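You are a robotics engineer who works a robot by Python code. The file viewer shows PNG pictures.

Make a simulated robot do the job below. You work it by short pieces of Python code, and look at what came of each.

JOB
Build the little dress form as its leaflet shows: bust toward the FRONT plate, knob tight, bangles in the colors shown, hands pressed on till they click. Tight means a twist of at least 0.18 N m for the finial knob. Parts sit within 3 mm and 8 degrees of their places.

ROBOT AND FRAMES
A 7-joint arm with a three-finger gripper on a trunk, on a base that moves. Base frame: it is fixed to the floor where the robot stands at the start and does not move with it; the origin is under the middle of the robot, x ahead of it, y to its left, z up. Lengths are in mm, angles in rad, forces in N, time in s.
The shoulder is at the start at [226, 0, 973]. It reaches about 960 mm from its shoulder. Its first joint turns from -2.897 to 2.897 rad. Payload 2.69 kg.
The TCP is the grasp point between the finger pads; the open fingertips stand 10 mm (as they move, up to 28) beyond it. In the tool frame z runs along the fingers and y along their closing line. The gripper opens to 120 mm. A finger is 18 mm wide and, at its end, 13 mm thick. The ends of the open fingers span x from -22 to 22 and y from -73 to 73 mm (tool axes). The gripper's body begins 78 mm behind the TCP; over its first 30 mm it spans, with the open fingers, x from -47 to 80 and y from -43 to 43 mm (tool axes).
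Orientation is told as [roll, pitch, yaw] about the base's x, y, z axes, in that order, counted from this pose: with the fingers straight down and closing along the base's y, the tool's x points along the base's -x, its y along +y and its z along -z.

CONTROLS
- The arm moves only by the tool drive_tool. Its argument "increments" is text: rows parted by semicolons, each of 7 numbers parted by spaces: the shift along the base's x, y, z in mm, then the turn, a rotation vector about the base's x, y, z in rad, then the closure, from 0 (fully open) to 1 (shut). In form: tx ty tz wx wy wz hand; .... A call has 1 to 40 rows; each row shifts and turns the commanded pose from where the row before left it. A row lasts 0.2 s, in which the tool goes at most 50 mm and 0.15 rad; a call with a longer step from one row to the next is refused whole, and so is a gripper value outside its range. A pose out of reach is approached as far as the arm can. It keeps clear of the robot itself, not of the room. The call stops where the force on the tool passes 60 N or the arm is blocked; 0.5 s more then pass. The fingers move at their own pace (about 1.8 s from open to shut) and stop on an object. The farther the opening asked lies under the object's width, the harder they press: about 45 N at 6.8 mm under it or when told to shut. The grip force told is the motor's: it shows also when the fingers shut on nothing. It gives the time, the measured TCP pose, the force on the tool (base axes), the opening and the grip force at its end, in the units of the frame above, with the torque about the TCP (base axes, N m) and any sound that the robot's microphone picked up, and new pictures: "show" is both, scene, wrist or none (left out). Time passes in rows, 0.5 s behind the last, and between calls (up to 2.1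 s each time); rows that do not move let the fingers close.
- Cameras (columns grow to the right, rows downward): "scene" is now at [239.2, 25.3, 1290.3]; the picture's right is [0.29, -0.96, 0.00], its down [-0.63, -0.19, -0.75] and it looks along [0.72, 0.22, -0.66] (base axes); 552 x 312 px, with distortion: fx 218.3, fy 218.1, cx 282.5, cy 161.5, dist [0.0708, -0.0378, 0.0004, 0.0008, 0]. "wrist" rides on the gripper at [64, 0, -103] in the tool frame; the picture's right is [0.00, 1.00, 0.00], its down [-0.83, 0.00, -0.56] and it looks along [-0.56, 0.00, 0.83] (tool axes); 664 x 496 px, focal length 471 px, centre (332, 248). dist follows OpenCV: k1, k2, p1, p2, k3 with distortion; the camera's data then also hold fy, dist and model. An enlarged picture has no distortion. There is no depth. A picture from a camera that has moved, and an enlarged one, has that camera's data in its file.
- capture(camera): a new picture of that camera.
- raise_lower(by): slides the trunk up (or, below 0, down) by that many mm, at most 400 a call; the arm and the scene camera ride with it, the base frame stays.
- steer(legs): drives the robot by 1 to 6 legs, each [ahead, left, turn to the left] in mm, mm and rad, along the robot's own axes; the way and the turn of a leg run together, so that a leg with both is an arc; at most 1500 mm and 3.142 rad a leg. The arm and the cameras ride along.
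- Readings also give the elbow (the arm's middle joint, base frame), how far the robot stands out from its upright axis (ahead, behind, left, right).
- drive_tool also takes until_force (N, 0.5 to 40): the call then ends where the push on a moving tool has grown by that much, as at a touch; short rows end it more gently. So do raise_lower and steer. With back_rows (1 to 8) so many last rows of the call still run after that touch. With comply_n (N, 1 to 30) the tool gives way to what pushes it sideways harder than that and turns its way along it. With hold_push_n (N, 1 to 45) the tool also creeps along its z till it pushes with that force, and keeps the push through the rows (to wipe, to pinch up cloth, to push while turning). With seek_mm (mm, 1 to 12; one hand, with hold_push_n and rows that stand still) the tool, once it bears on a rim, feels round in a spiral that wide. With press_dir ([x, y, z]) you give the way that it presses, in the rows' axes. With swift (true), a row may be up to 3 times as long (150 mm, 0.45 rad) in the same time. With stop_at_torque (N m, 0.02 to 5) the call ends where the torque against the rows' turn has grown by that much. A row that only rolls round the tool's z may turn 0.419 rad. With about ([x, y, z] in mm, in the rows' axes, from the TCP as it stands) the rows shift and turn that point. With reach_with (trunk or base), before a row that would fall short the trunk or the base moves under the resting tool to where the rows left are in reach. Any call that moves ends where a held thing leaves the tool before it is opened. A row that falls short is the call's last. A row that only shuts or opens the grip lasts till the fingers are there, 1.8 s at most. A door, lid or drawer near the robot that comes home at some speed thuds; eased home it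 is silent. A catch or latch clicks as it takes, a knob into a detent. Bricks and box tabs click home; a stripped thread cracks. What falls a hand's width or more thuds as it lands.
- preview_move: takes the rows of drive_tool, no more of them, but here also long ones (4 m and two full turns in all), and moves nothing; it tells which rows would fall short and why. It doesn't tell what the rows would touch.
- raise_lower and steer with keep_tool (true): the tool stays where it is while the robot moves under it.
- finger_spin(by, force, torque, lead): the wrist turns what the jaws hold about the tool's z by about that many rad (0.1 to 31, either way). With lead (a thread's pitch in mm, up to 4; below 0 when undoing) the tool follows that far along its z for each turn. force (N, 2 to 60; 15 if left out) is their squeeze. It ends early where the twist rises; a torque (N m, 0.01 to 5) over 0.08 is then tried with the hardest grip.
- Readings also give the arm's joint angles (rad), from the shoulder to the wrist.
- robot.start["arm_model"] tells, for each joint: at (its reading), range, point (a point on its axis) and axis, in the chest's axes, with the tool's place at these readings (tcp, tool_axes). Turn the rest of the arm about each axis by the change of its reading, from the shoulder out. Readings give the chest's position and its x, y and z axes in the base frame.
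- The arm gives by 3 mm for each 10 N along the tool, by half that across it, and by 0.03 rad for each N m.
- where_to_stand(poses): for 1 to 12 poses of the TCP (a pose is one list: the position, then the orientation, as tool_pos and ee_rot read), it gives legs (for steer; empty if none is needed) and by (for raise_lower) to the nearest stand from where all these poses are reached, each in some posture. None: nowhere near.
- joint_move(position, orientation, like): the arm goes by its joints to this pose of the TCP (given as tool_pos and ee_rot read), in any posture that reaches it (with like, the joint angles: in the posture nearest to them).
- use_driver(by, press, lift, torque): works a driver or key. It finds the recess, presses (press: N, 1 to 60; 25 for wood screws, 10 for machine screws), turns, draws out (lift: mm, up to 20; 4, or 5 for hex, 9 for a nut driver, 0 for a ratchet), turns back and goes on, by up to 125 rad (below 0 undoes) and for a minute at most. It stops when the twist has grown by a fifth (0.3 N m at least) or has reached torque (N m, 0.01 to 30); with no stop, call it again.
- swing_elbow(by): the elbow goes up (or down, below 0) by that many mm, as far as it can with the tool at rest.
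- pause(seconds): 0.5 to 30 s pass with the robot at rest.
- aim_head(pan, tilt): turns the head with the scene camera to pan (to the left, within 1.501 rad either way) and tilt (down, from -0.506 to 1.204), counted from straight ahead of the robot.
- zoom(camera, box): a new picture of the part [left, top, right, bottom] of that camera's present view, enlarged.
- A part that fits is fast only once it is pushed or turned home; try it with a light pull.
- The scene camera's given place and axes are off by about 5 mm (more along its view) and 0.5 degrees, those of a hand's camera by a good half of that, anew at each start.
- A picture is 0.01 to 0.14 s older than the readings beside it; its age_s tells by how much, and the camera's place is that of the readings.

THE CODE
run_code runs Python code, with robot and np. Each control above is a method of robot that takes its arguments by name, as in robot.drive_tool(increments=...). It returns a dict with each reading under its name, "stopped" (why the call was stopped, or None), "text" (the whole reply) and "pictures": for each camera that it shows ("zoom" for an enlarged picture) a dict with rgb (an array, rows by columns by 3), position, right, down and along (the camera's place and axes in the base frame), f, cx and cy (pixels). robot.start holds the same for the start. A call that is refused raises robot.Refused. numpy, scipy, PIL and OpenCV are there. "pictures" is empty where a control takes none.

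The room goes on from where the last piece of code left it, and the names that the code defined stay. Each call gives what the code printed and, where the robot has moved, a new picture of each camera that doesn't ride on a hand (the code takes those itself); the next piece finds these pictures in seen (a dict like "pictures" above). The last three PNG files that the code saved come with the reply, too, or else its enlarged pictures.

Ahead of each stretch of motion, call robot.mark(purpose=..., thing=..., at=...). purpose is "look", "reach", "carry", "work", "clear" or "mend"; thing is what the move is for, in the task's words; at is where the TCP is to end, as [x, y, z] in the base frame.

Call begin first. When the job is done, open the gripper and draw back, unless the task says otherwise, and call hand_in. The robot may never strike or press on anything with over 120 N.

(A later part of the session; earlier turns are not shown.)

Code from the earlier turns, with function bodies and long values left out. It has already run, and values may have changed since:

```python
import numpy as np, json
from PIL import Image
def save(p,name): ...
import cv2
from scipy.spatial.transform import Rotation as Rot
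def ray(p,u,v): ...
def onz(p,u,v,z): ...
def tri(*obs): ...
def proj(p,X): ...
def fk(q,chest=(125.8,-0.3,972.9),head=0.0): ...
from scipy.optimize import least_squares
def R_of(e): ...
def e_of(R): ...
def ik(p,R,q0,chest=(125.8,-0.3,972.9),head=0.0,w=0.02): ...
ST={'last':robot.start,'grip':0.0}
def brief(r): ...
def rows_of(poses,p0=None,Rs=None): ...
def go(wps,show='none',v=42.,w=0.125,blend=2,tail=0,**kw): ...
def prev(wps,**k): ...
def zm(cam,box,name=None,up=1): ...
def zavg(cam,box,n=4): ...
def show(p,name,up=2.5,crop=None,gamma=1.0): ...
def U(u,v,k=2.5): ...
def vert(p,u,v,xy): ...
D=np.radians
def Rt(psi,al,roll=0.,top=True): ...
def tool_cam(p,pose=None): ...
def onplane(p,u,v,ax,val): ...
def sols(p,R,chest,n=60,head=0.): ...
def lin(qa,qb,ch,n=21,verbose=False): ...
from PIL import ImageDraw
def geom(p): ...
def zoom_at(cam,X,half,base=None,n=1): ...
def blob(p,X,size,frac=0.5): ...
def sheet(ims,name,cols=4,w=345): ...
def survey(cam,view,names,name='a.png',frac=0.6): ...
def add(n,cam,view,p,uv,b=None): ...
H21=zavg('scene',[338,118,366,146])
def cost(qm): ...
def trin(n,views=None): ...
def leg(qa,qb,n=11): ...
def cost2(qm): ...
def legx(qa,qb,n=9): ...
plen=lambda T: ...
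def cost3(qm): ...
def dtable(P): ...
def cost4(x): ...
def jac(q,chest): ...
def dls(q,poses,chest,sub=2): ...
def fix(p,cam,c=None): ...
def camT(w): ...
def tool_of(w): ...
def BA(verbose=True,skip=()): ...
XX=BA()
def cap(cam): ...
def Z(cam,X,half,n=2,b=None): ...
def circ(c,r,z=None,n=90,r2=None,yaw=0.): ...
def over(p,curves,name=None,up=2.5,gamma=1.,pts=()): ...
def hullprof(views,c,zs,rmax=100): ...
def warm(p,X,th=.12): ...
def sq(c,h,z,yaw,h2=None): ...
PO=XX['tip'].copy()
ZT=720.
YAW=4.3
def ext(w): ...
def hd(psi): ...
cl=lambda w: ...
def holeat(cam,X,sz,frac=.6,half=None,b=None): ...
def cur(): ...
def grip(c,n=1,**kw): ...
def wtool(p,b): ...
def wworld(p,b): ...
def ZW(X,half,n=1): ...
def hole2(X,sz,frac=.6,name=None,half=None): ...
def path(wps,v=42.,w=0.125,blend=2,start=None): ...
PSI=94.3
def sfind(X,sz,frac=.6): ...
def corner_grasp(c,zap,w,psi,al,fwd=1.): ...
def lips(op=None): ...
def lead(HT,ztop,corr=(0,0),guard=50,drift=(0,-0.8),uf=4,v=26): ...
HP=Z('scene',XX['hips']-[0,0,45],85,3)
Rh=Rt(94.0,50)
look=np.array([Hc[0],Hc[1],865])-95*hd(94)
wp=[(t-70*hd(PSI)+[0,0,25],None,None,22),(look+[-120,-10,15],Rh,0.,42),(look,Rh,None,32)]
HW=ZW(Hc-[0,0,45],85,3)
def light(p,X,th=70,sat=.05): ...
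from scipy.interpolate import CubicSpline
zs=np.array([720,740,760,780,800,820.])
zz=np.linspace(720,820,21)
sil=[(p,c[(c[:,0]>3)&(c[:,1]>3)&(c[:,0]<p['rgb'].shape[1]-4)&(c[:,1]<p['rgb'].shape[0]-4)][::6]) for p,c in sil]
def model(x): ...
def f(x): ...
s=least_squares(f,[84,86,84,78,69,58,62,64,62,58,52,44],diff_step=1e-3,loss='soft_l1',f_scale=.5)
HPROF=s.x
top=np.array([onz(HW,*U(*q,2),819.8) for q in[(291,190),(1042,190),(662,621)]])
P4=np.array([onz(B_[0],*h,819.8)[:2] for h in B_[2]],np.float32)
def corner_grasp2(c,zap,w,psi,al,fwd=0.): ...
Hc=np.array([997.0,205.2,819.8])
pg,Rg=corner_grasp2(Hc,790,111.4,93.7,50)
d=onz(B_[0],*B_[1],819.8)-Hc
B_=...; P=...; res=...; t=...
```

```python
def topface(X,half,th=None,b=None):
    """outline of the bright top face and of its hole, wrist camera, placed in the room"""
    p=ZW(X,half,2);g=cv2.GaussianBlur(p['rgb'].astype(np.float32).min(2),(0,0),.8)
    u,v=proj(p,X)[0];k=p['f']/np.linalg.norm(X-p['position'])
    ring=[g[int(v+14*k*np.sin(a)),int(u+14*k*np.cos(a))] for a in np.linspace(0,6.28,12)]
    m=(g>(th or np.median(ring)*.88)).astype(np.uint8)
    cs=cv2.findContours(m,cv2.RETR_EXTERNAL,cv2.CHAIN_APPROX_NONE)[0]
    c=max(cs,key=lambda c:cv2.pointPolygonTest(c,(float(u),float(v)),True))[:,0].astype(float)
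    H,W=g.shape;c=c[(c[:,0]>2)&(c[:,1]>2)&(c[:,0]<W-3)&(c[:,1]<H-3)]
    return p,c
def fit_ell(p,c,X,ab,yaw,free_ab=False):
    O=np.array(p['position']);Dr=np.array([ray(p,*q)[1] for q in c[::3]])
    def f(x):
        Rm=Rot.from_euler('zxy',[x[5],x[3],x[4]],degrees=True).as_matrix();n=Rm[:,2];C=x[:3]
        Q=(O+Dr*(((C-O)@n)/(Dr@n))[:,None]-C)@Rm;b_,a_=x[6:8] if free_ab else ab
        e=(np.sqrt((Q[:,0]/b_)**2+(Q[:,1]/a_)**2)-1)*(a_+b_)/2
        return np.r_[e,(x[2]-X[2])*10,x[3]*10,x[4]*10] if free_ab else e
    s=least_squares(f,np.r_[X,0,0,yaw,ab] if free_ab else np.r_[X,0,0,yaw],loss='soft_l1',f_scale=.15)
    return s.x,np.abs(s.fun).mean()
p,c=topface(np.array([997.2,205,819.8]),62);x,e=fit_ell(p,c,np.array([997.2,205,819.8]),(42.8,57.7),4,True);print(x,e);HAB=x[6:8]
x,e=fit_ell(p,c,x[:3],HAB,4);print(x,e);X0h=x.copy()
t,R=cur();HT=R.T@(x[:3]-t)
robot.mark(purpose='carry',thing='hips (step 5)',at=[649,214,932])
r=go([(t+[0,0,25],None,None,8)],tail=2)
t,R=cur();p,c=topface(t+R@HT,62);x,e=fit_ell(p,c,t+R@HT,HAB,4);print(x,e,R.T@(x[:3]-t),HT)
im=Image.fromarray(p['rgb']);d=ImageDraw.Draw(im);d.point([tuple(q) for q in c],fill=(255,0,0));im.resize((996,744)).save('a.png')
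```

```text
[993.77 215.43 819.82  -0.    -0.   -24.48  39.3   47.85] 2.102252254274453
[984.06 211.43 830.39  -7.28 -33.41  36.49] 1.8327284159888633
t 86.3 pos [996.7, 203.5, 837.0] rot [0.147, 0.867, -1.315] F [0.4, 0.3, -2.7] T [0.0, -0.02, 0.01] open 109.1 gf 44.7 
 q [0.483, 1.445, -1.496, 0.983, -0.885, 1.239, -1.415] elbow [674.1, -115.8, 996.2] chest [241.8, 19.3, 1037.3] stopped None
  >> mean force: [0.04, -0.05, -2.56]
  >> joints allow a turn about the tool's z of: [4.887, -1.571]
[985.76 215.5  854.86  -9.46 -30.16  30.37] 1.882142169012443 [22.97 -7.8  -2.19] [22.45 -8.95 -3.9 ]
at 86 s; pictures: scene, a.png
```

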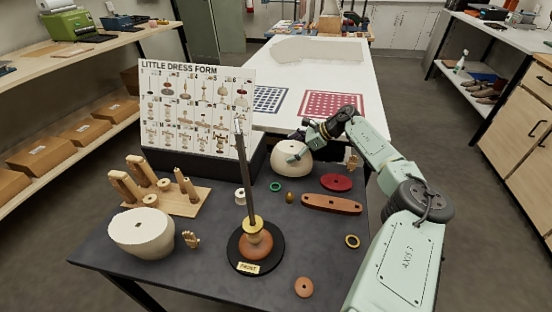

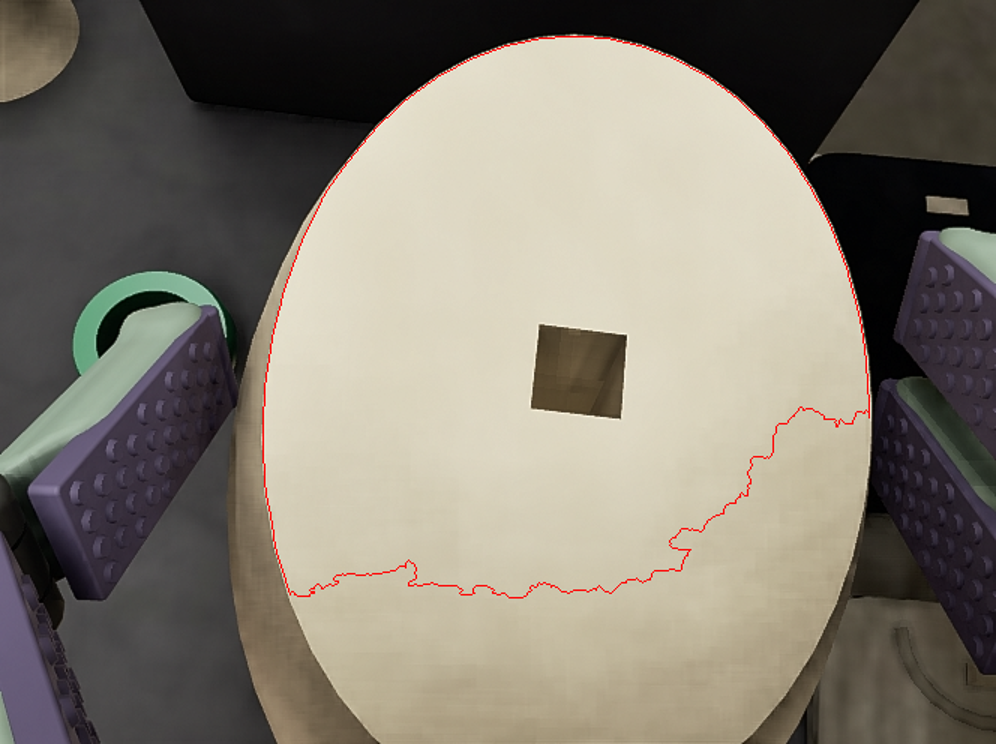

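```python
from scipy.ndimage import map_coordinates
def Rp(x): return Rot.from_euler('zxy',[x[5],x[3],x[4]],degrees=True).as_matrix()
def edges(p,P3,closed_n,rng_mm,sign=1,minmag=3.,chan=None):
    """search along the image normals of the model points; sign 1: brighter inside"""
    uv=proj(p,P3);nv=proj(p,P3+closed_n*.2)-uv
    tg_=proj(p,P3+np.cross(np.array([0,0,1.]),closed_n)*.2)-uv;tg_/=np.linalg.norm(tg_,axis=1)[:,None]
    n=np.c_[tg_[:,1],-tg_[:,0]];n*=np.sign((n*nv).sum(1))[:,None]
    if '_g' not in p: p['_g']=cv2.GaussianBlur(p['rgb'].astype(np.float32),(0,0),1.0)
    k=p['f']/np.linalg.norm(P3.mean(0)-p['position']);s=np.arange(-rng_mm*k,rng_mm*k+.01,.5)
    X=uv[:,None,0]+n[:,None,0]*s;Y=uv[:,None,1]+n[:,None,1]*s;H,W=p['rgb'].shape[:2]
    I=np.stack([map_coordinates(p['_g'][...,c],[Y,X],order=1,mode='nearest') for c in range(3)],-1)
    G=-np.gradient(I,axis=1)*2
    G=sign*G.mean(2) if sign else np.linalg.norm(G,axis=2)/1.7
    j=G.argmax(1);ok=(G.max(1)>minmag)&(j>0)&(j<len(s)-1)&(X.min(1)>1)&(Y.min(1)>1)&(X.max(1)<W-2)&(Y.max(1)<H-2)
    jj=np.clip(j,1,len(s)-2);i=np.arange(len(j));a,b,c=G[i,jj-1],G[i,jj],G[i,jj+1];off=np.clip(.5*(a-c)/(a-2*b+c-1e-9),-1,1)
    return uv+n*(s[jj]+.5*off)[:,None],n,ok,k
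def ell_pts(b,a,z=0.,n=72,t0=0,t1=360):
    t=D(np.linspace(t0,t1,n,endpoint=False));N=np.c_[np.cos(t)/b,np.sin(t)/a,0*t];return np.c_[b*np.cos(t),a*np.sin(t),z+0*t],N/np.linalg.norm(N,axis=1)[:,None]
def sq_pts(h,z=0.,n=7,c=(0,0)):
    s=np.linspace(-.7,.7,n)*h;P=[];N=[]
    for d in([1,0],[0,1],[-1,0],[0,-1]):
        d=np.array(d,float);e=np.array([-d[1],d[0]]);P+=[np.r_[d*h+e*k+c,z] for k in s];N+=[np.r_[d,0]]*n
    return np.array(P),np.array(N)
def fitpose(views,shape,x0,prior,rngs=(3,1.5,.8),shift=.6):
    """shape(x)-> list of (pts,normals,sign,viewmask); x=[X,Y,Z,rx,ry,yaw,extra..]; wrist views may be shifted a little"""
    x0=np.array(x0,float);x=np.r_[x0,0,0,0];prior=np.array(prior,float);n0=len(x0)
    def world(x,vi):
        Rm=Rp(x);o=x[:3]+(x[n0:] if views[vi].get('cam')=='wrist' else 0)
        return [(P@Rm.T+o,N@Rm.T,sg) for P,N,sg,vm in shape(x) if vm is None or vi in vm]
    for rg in rngs:
        E=[[edges(p,P,N,rg,sg) for P,N,sg in world(x,vi)] for vi,p in enumerate(views)]
        def f(x):
            r=[]
            for vi,p in enumerate(views):
                for (P,N,sg),(e,n,ok,k) in zip(world(x,vi),E[vi]): r.append((((proj(p,P)-e)*n).sum(1)/k)[ok]/.15)
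            return np.r_[np.concatenate(r),(x[:n0]-x0)/prior*3,x[n0:]/shift*3]
        s=least_squares(f,x,loss='cauchy',f_scale=1.);x=s.x
    ims=[]
    for vi,p in enumerate(views):
        im=over(p,[P for P,N,sg in world(x,vi)],up=1.5);d=ImageDraw.Draw(im)
        for e,n,ok,k in E[vi]:
            for q in (e[ok]+.5)*1.5-.5: d.ellipse([q[0]-1,q[1]-1,q[0]+1,q[1]+1],fill=(255,0,0))
        ims.append(im)
    return x[:n0],x[n0:],float(np.median(np.abs(s.fun))*.15),ims
hipshape=lambda x:[(*ell_pts(x[6],x[7]),1,None),(*sq_pts(6.45),-1,None)]
t,R=cur();HT=np.array([7.6,2.1,-2.7]);X=t+R@HT
x,sh,e,ims=fitpose([Z('scene',X,50),ZW(X,68,2)],hipshape,[*X,0,0,4,42.8,57.7],[5,5,5,5,5,8,.5,.5]);print(x,sh,e);sheet(ims,'a.png',2,690)
print(R.T@(x[:3]+sh-t))
```

```text
[998.06 205.28 844.66   0.1    0.07   3.22  42.85  57.84] [-0.03  0.71  1.03] 0.048386648326878036
[ 8.    2.06 -4.21]
at 86 s; pictures: a.png
```

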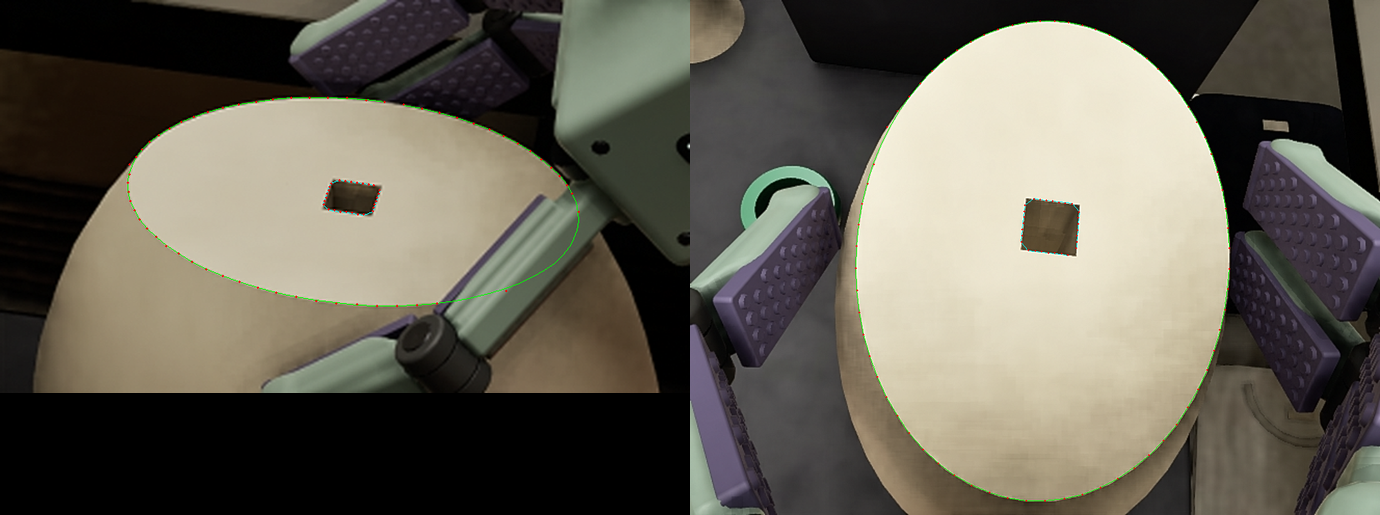

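```python
def aim(x,Xgoal,yaw):
    """tool pose that puts the held part (pose x) upright at Xgoal with that yaw"""
    t,R=cur();dR=Rot.from_euler('z',yaw,degrees=True).as_matrix()@Rp(x).T
    return np.array(Xgoal)+dR@(t-x[:3]),dR@R
t,R=cur();HT=R.T@(x[:3]-t);HAB=x[6:8]
tg,Rn=aim(x,[PO[0],PO[1],1157+7+100],YAW)
wp=[(t+[-15,-12,60],None,None,24),([800,185,tg[2]-35],Rn,None,38),(tg+[80,-8,12],Rn,None,32),(tg+[20,0,8],Rn,None,24),(tg,Rn,None,12)]
prev(wp)
robot.mark(purpose='carry',thing='hips (step 5)',at=(tg-[0,0,324]).tolist())
r=go(wp,blend=3)
t,R=cur();X=t+R@HT
x,sh,e,ims=fitpose([Z('scene',X,55),ZW(X,68,2)],hipshape,[*X,0,0,4.3,*HAB],[5,5,5,5,5,8,.05,.05]);print(X,x,sh,e);sheet(ims,'a.png',2,690)
Hc=np.r_[x[:2],0];over(Z('scene',X-[0,0,70],100),[c+[0,0,x[2]-820] for c in model(HPROF)[::4]]+[sq(PO,6,1126.5,YAW),sq(PO,6,1060,YAW)],'b.png')
```

```text
22 every row is in reach
t 91.2 pos [647.3, 214.4, 1256.2] rot [0.15, 0.866, -1.297] F [-0.4, 0.5, -2.9] T [-0.03, 0.02, 0.01] open 109.1 gf 44.4 
 q [0.946, 1.934, -0.756, 1.847, -0.588, 1.33, -0.443] elbow [552.1, -230.6, 1186.3] chest [241.6, 21.0, 1034.5] stopped None
  >> joints allow a turn about the tool's z of: [1.047, -2.967]
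[ 648.78  215.65 1263.71] [ 649.13  215.59 1263.32    0.07   -0.09    4.14   42.85   57.84] [-0.41  0.77  1.4 ] 0.0515963868691446
at 91 s; pictures: scene, a.png, b.png
```

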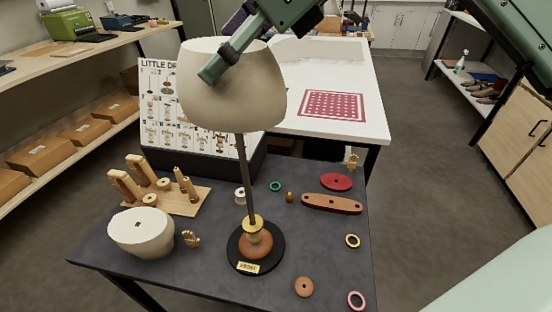

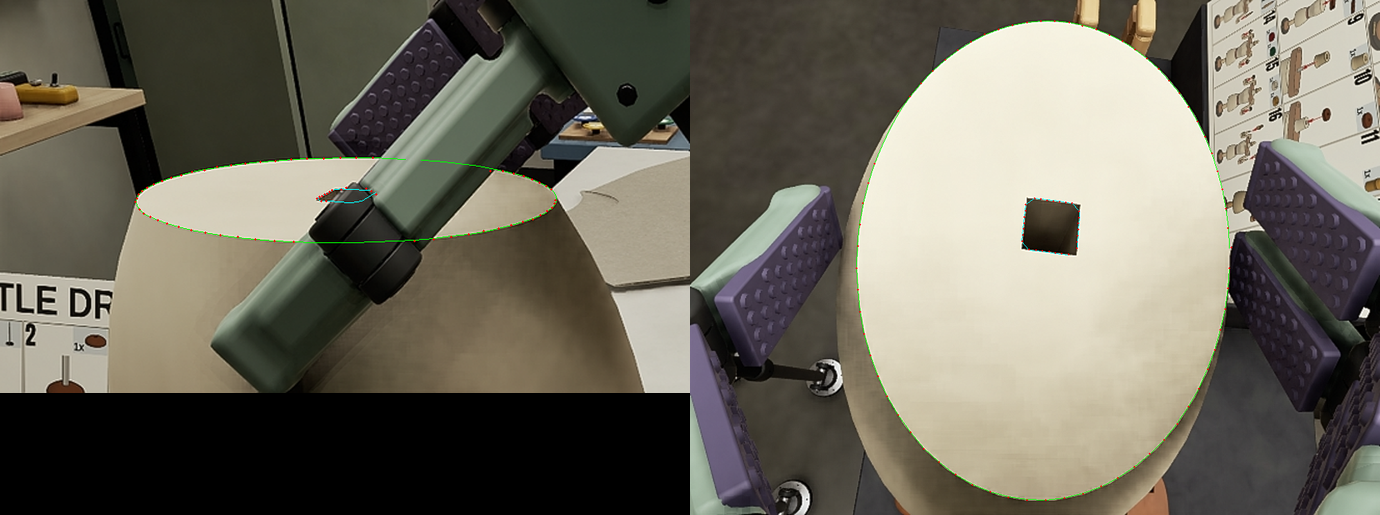

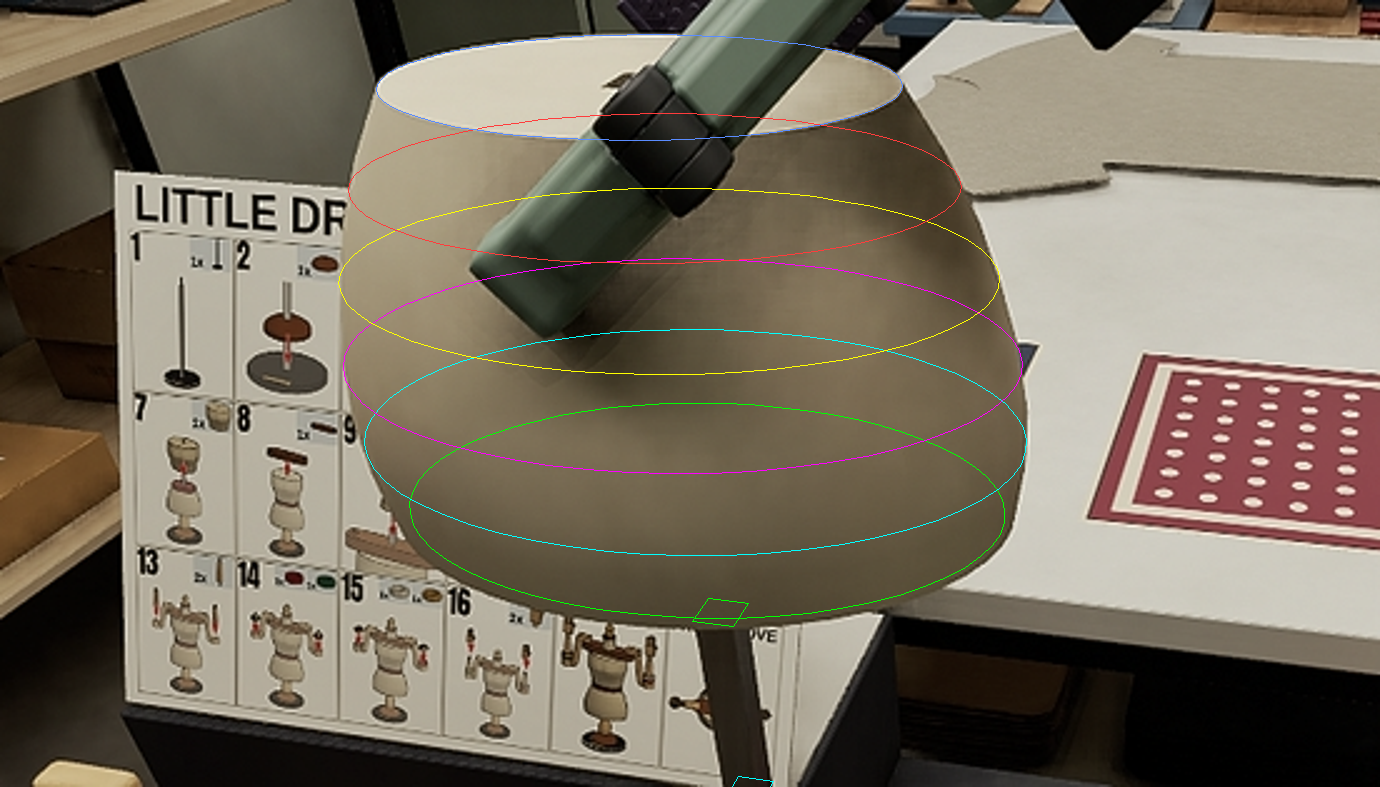

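```python
def meas(shape,extra,X=None,hs=55,hw=68,yaw=YAW,name='a.png',pri=None,rngs=(3,1.5,.8)):
    t,R=cur();X=t+R@HT if X is None else X
    x,sh,e,ims=fitpose([Z('scene',X,hs),ZW(X,hw,2)],shape,[*X,0,0,yaw,*extra],[5,5,5,5,5,8]+(pri or [.05]*len(extra)),rngs)
    print('pred',X,'fit',x,'shift',sh,'err',round(e,3))
    if name: sheet(ims,name,2,690)
    return x
t,R=cur();HT=R.T@(x[:3]-t);d=np.array([PO[0]-x[0],PO[1]-x[1],0])
r=go([(t+d+[0,0,-3],None,None,3),(t+d+[0,0,-33.5],None,None,5)],blend=1,until_force=4)
x=meas(hipshape,HAB)
```

```text
t 93.3 pos [649.7, 217.1, 1221.8] rot [0.152, 0.866, -1.295] F [-0.3, 0.8, -2.2] T [0.01, 0.01, 0.02] open 109.1 gf 44.6 
 q [0.962, 1.881, -0.792, 1.932, -0.627, 1.281, -0.449] elbow [552.5, -241.4, 1169.2] chest [241.7, 21.1, 1034.5] stopped None
  >> joints allow a turn about the tool's z of: [1.047, -2.967]
pred [ 651.46  218.12 1229.67] fit [ 651.76  218.52 1230.27    0.07   -0.18    4.22   42.85   57.85] shift [-0.73  0.38  0.79] err 0.056
at 93 s; pictures: scene, a.png
```

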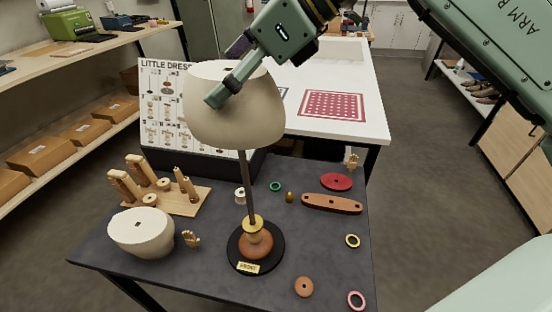

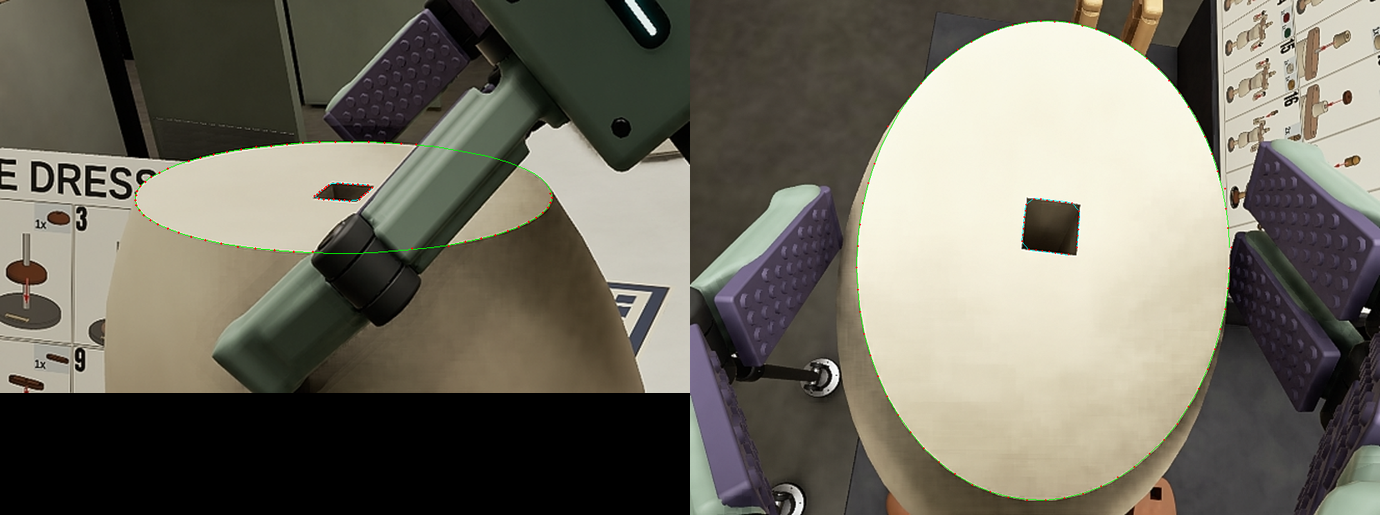

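```python
def nudge(d,rot=None,n=1,**kw):
    d=np.array(d,float)/n;w=np.zeros(3) if rot is None else np.array(rot)/n
    return brief(robot.drive_tool(increments='; '.join(['%.2f %.2f %.2f %.4f %.4f %.4f %.4f'%(*d,*w,ST['grip'])]*n),**kw))
t,R=cur();HT=R.T@(x[:3]-t)
r=nudge([-1.4,-1.2,-2.0],n=1)
x=meas(hipshape,HAB,name=None)
```

```text
t 93.8 pos [649.2, 216.7, 1219.0] rot [0.152, 0.868, -1.297] F [-0.7, 0.0, -3.1] T [-0.02, -0.01, -0.03] open 109.1 gf 45.1 
 q [0.967, 1.876, -0.792, 1.944, -0.627, 1.278, -0.447] elbow [553.4, -242.6, 1164.7] chest [241.7, 20.9, 1034.5] stopped None
  >> joints allow a turn about the tool's z of: [1.047, -2.967]
pred [ 651.25  217.51 1227.47] fit [ 650.47  216.96 1227.49    0.12   -0.13    4.15   42.85   57.85] shift [0.06 0.95 0.78] err 0.058
at 94 s; pictures: scene, 489_zoom.png, 491_zoom.png, 492_zoom.png
```

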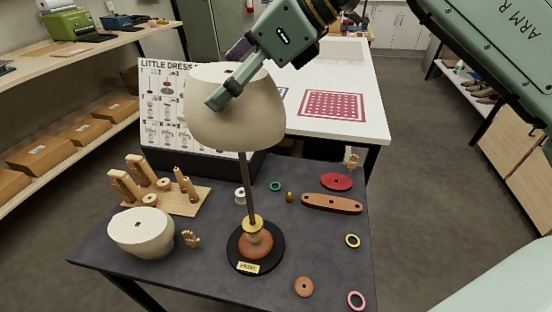

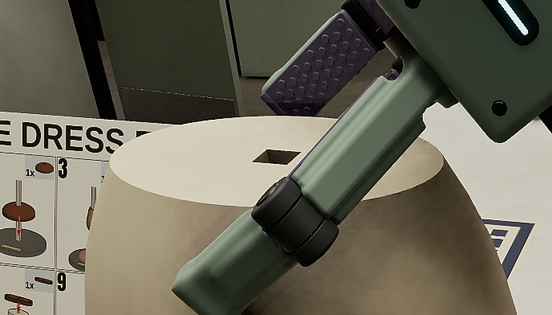

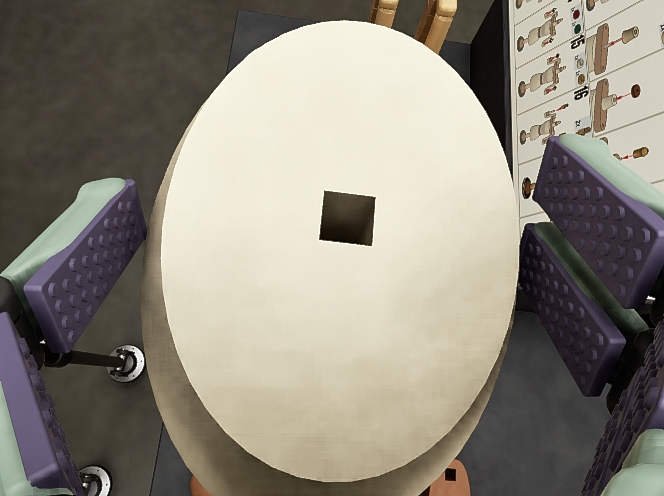

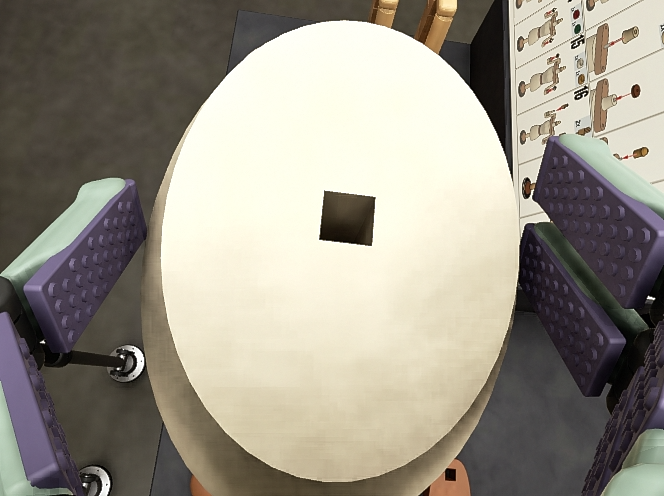

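```python
t,R=cur();HT=R.T@(x[:3]-t)
r=go([(t+[-.2,0,-5],None,None,2),(t+[-.2,0,-75],None,None,5)],blend=.5,until_force=6,tail=2)
x=meas(hipshape,HAB)
```

```text
t 98.0 pos [647.1, 215.2, 1146.3] rot [0.15, 0.868, -1.295] F [-0.6, 1.4, -1.0] T [0.01, 0.01, -0.03] open 109.1 gf 44.9 
 q [1.021, 1.768, -0.895, 2.121, -0.709, 1.175, -0.476] elbow [548.0, -266.1, 1126.0] chest [242.0, 19.7, 1035.6] stopped None
  >> mean force: [0.01, 1.67, -1.81]
  >> joints allow a turn about the tool's z of: [1.222, -2.967]
pred [ 648.67  216.18 1154.36] fit [ 650.28  217.03 1153.78    0.13   -0.18    4.27   42.85   57.85] shift [-1.58  0.1   1.31] err 0.059
at 98 s; pictures: scene, a.png
```

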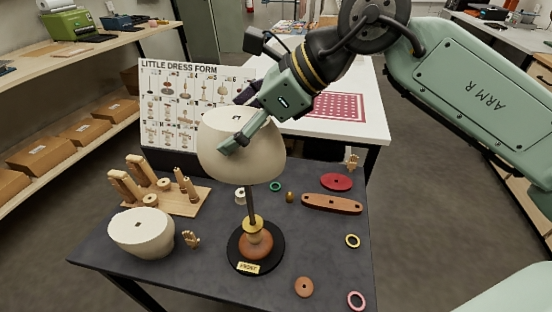

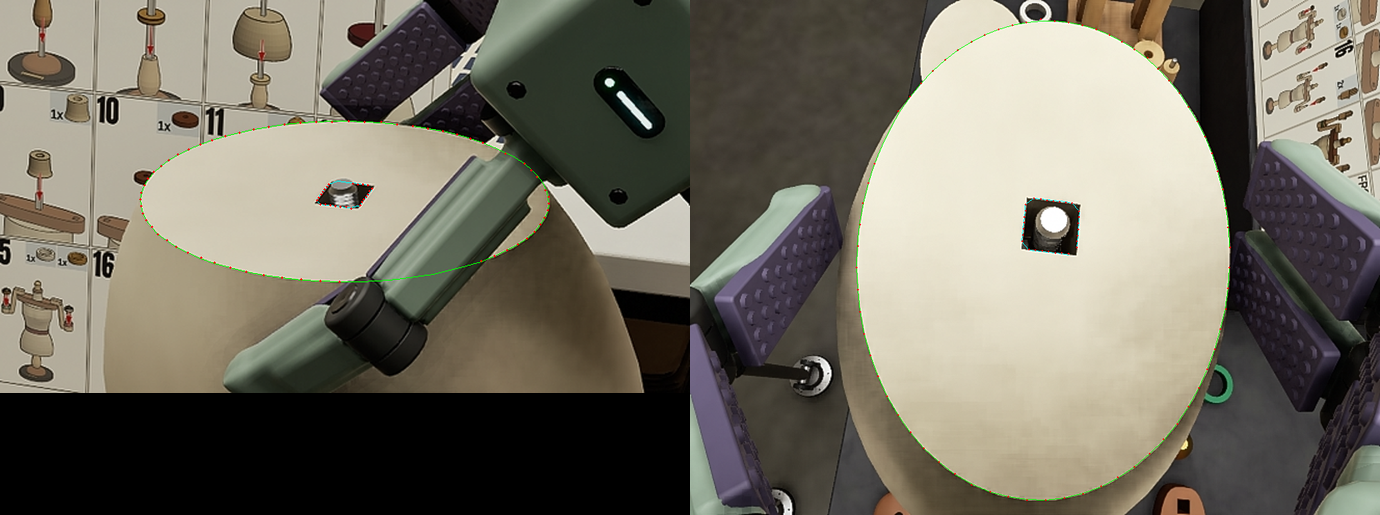

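```python
t,R=cur();HT=R.T@(x[:3]-t)
r=lead(HT,940,guard=0,drift=(0,0),v=18,uf=5)
x=meas(hipshape,HAB)
Wc,_,_=sfind(XX['waist'],14);print(Wc,XX['waist'])
```

```text
t 101.3 pos [648.1, 214.9, 937.4] rot [0.15, 0.864, -1.295] F [0.1, 2.0, -2.5] T [0.06, 0.05, 0.04] open 109.1 gf 45.2 
 q [1.138, 1.518, -1.377, 2.405, -1.1, 0.932, -0.6] elbow [526.5, -293.8, 1027.8] chest [242.5, 20.0, 1037.6] stopped None
  >> joints allow a turn about the tool's z of: [4.363, -2.618]
t 102.9 pos [649.0, 216.7, 933.6] rot [0.148, 0.862, -1.298] F [-0.2, -0.2, -2.0] T [-0.02, 0.01, 0.01] open 109.1 gf 44.7 
 q [1.136, 1.517, -1.393, 2.407, -1.114, 0.927, -0.6] elbow [525.1, -293.9, 1023.9] chest [242.4, 19.9, 1037.5] stopped stopped in row 5: the force on the tool changed by as much as was asked; the commanded pose now lies on the row's line, as far along as the tool got
  >> joints allow a turn about the tool's z of: [4.363, -2.618]
  >> stopped in row 5: the force on the tool changed by as much as was asked; the commanded pose now lies on the row's line, as far along as the tool got
top at [651.83 218.04 940.98]
pred [651.83 218.04 940.98] fit [650.23 217.36 940.73  -0.07  -0.11   4.22  42.85  57.85] shift [0.04 0.72 1.58] err 0.04
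[1021.44  -47.28  735.02] [973.61  20.39 735.02]
at 103 s; pictures: scene, a.png
```

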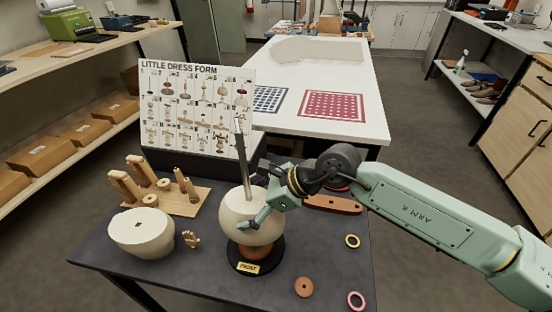

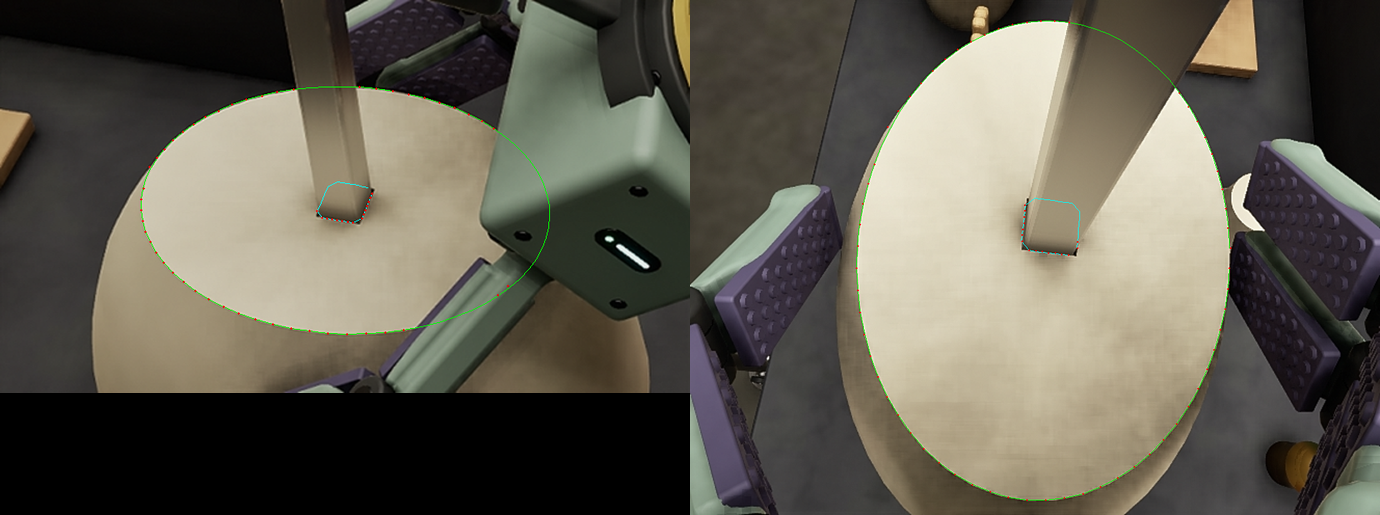

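```python
t,R=cur();Wc=XX['waist'].copy()
robot.mark(purpose='clear',thing='hips (step 5)',at=(t-60*hd(PSI)+[0,0,45]).tolist())
r=grip(0.)
pg,Rg=corner_grasp(Wc,ZT+2.0,88,95.3,50);print(pg)
robot.mark(purpose='reach',thing='waist plate (step 6)',at=pg.tolist())
wp=[(t-25*hd(PSI)+[0,0,28],None,None,16),(t-85*hd(PSI)+[0,0,45],None,None,30),(pg+[-90,20,130],Rg,cl(97),42),(pg+[-4,10,85],Rg,None,30)]
prev(wp);r=go(wp)
oval=lambda x:[(*ell_pts(x[6],x[7]),0,None),(*sq_pts(6.5),-1,None)]
x=meas(oval,[43.5,59],X=Wc,yaw=5.4,pri=[3,3])
H2w=ZW([1058,-25,760],60,2);show(H2w,'b.png',2)
```

```text
t 103.8 pos [649.1, 216.7, 933.6] rot [0.15, 0.862, -1.298] F [-0.9, 0.3, 0.2] T [0.01, 0.0, -0.03] open 119.8 gf 0.0 
 q [1.136, 1.517, -1.393, 2.407, -1.114, 0.927, -0.6] elbow [525.1, -293.9, 1023.9] chest [242.3, 19.9, 1037.6] stopped None
  >> mean force: [0.03, -0.18, -0.58]
  >> joints allow a turn about the tool's z of: [4.363, -2.443]
[972.13  14.42 748.32]
17 every row is in reach
t 107.6 pos [965.7, 23.8, 831.9] rot [0.154, 0.868, -1.278] F [-0.7, 0.2, 0.3] T [-0.02, -0.01, -0.03] open 97.0 gf 0.1 
 q [0.75, 1.37, -1.365, 0.988, -0.981, 1.52, -1.581] elbow [624.6, -198.9, 969.3] chest [243.1, 19.9, 1035.6] stopped None
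  >> joints allow a turn about the tool's z of: [5.061, -1.396]
pred [973.61  20.39 735.02] fit [972.62  20.49 735.97   0.08   0.09   5.    43.68  58.98] shift [-0.02  0.07  0.11] err 0.063
at 108 s; pictures: scene, a.png, b.png
```

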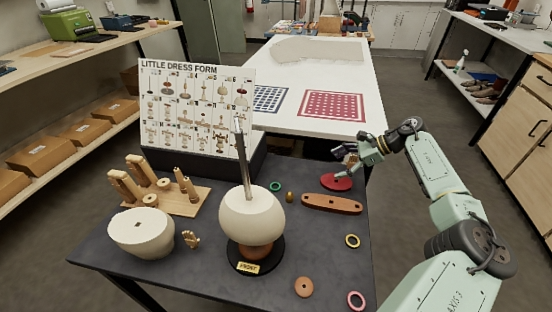

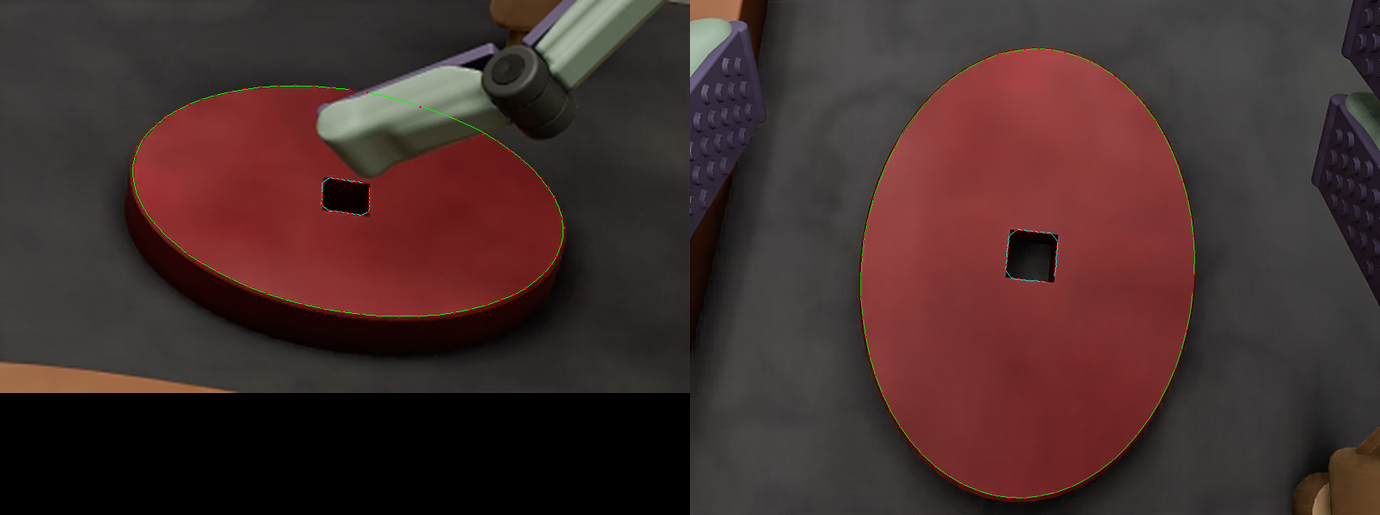

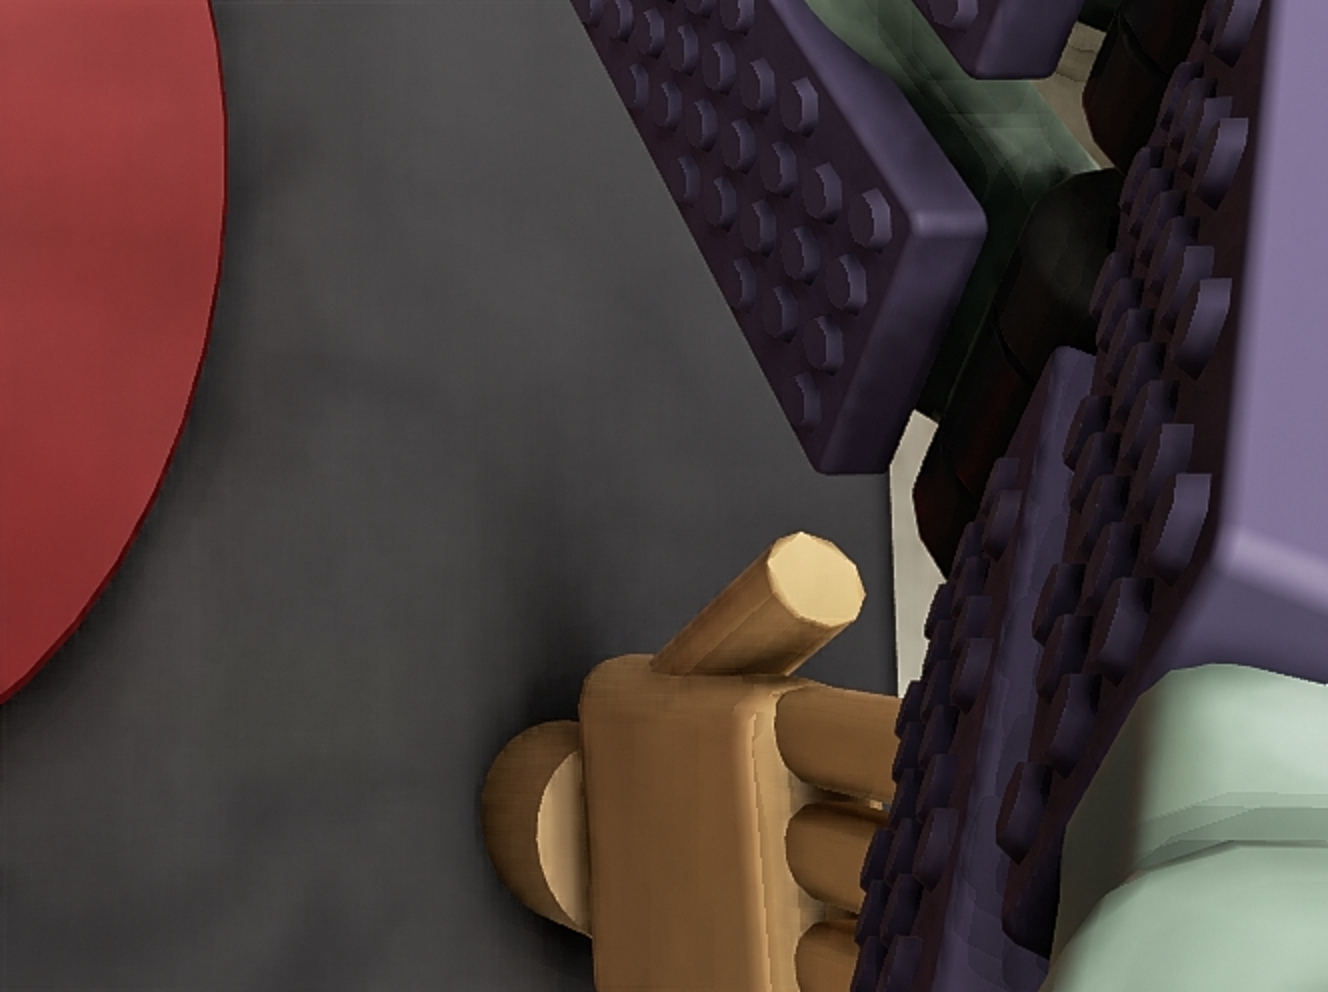

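```python
Wc=x[:3].copy();WAB=x[6:8].copy()
print(onz(H2w,*U(483,805,2),720),onz(H2w,*U(537,830,2),733),onz(H2w,*U(583,830,2),734),onz(H2w,*U(748,830,2),768))
h2=fix(H21,'scene');show(H21,'a.png',2)
pg,Rg=corner_grasp(Wc,ZT+2.5,89,95.0,50);print(pg)
for xx in(-24,24):
    print(pg+Rg@[xx,48.5+17,ext(97)-55],pg+Rg@[xx,48.5+13,ext(97)])
```

```text
[1054.58  -28.73  720.  ] [1054.59  -29.28  733.  ] [1058.62  -28.46  734.  ] [1056.43  -24.11  768.  ]
[971.12  14.73 748.66]
[1042.18  -16.7   760.08] [1034.58   24.59  724.33]
[1033.35   13.24  796.54] [1025.75   54.53  760.79]
at 108 s; pictures: a.png
```

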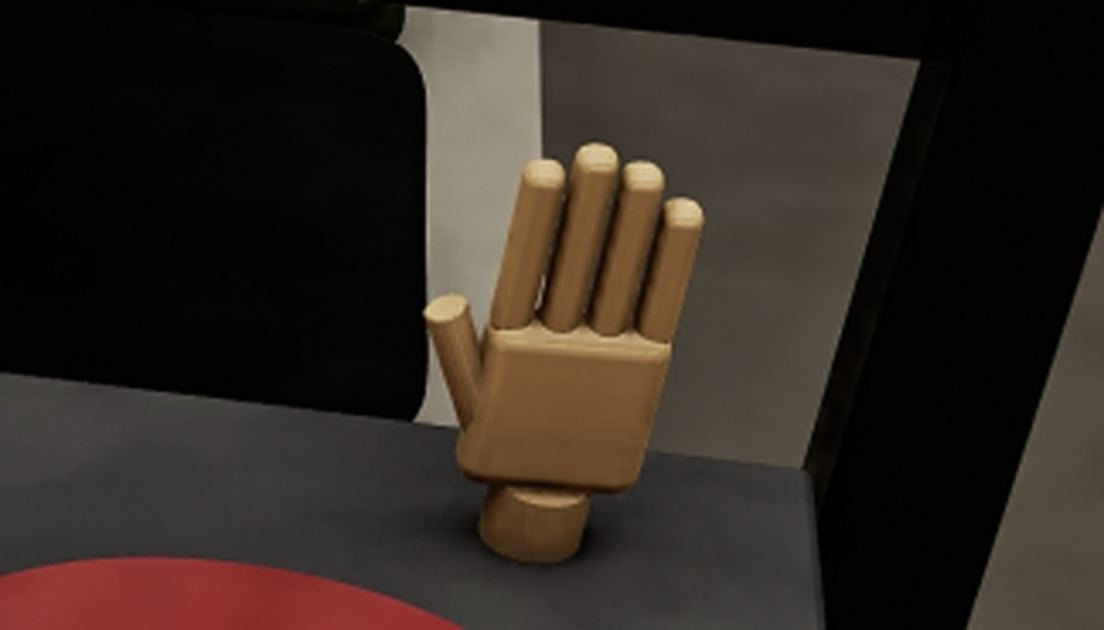

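```python
r=go([(pg+[0,0,40],Rg,None,28),(pg+[0,0,19],Rg,None,14)])
x=meas(oval,WAB,X=Wc,yaw=5.,name=None);t,R=cur();print(t-pg)
p=ZW(Wc,20);c,h=blob(p,Wc,14,.5);d=onz(p,*c,Wc[2])-Wc;print(d)
if np.abs(d).max()<2.5 and np.abs(x[:2]-Wc[:2]).max()<2:
    r=go([(pg+.7*d+[0,0,6],Rg,None,5),(pg+.7*d,Rg,None,4)],blend=.5,until_force=4)
    if not r['stopped']: r=grip(cl(80),2)
    x=meas(oval,WAB,X=Wc,yaw=5.)
```

```text
t 109.2 pos [971.6, 14.6, 767.0] rot [0.154, 0.86, -1.279] F [0.0, -0.5, -0.8] T [0.01, 0.02, -0.01] open 97.0 gf 0.0 
 q [0.714, 1.299, -1.393, 0.878, -1.021, 1.503, -1.698] elbow [625.5, -183.9, 947.6] chest [243.2, 19.8, 1035.6] stopped None
  >> joints allow a turn about the tool's z of: [5.061, -1.222]
pred [972.62  20.49 735.97] fit [972.92  20.42 735.63   0.14   0.02   4.99  43.67  58.99] shift [0.59 0.28 0.11] err 0.055
[ 1.18 -0.25 18.55]
[ 0.95 -0.    0.  ]
t 110.5 pos [972.5, 15.3, 749.2] rot [0.153, 0.859, -1.281] F [-0.1, -0.1, 0.7] T [0.0, -0.01, 0.01] open 97.0 gf 0.0 
 q [0.703, 1.276, -1.4, 0.852, -1.031, 1.494, -1.726] elbow [629.5, -180.9, 939.8] chest [243.2, 19.9, 1035.5] stopped None
  >> joints allow a turn about the tool's z of: [5.061, -1.222]
t 111.7 pos [972.5, 16.6, 749.9] rot [0.155, 0.867, -1.286] F [0.0, 0.9, 2.1] T [-0.03, -0.05, 0.02] open 88.8 gf 43.9 
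 q [0.709, 1.272, -1.398, 0.86, -1.028, 1.487, -1.719] elbow [625.5, -179.8, 934.5] chest [243.0, 19.9, 1035.6] stopped None
  >> mean force: [-0.14, 0.25, 1.05]
  >> joints allow a turn about the tool's z of: [5.061, -1.222]
pred [972.62  20.49 735.97] fit [972.71  20.68 734.96   0.17  -0.01   5.1   43.67  58.99] shift [0.05 1.18 0.83] err 0.065
at 112 s; pictures: scene, a.png
```

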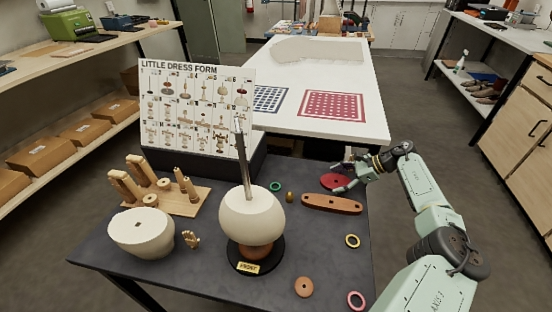

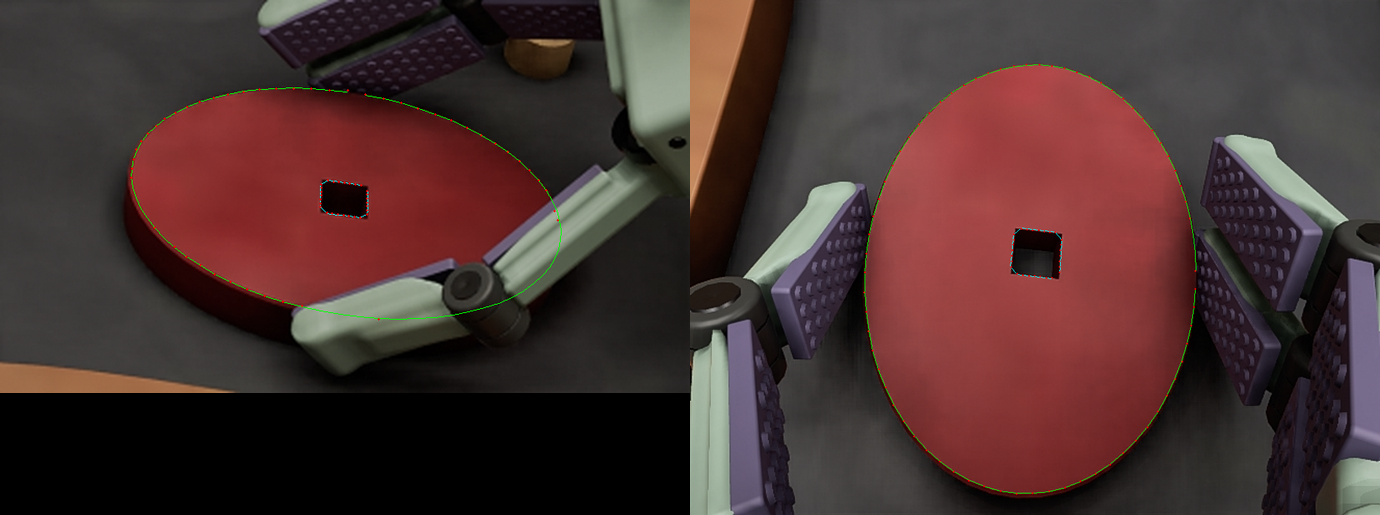

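```python
t,R=cur();HT=R.T@(x[:3]-t);x0=x.copy();x0[3:5]=0
tg,Rn=aim(x0,[PO[0],PO[1],1157+6+16],YAW)
wp=[(t+[-1,0,25],None,None,14),(t+[-20,5,110],None,None,36),(tg+[85,-60,-5],Rn,None,42),(tg+[25,-18,9],Rn,None,28),(tg,Rn,None,14)]
prev(wp)
robot.mark(purpose='carry',thing='waist plate (step 6)',at=(tg-[0,0,223]).tolist())
r=go(wp,blend=2.5)
x=meas(oval,WAB)
over(ZW(x[:3],18,2),[sq(x,6.5,x[2],x[5]),sq(x,6.5,x[2]-16,x[5]),circ(PO,3.1)],'b.png',1.5)
```

```text
22 every row is in reach
t 116.4 pos [649.9, 211.6, 1193.3] rot [0.146, 0.867, -1.3] F [0.9, -1.0, -0.8] T [0.04, 0.01, 0.01] open 88.8 gf 43.0 
 q [1.045, 1.885, -0.857, 2.012, -0.585, 1.206, -0.524] elbow [532.7, -256.3, 1169.7] chest [243.2, 19.9, 1035.8] stopped None
  >> joints allow a turn about the tool's z of: [0.873, -2.967]
pred [ 649.75  215.74 1178.03] fit [ 649.89  216.38 1178.14   -0.25    0.51    4.39   43.67   59.1 ] shift [-0.05 -0.03  1.7 ] err 0.083
at 116 s; pictures: scene, a.png, b.png
```

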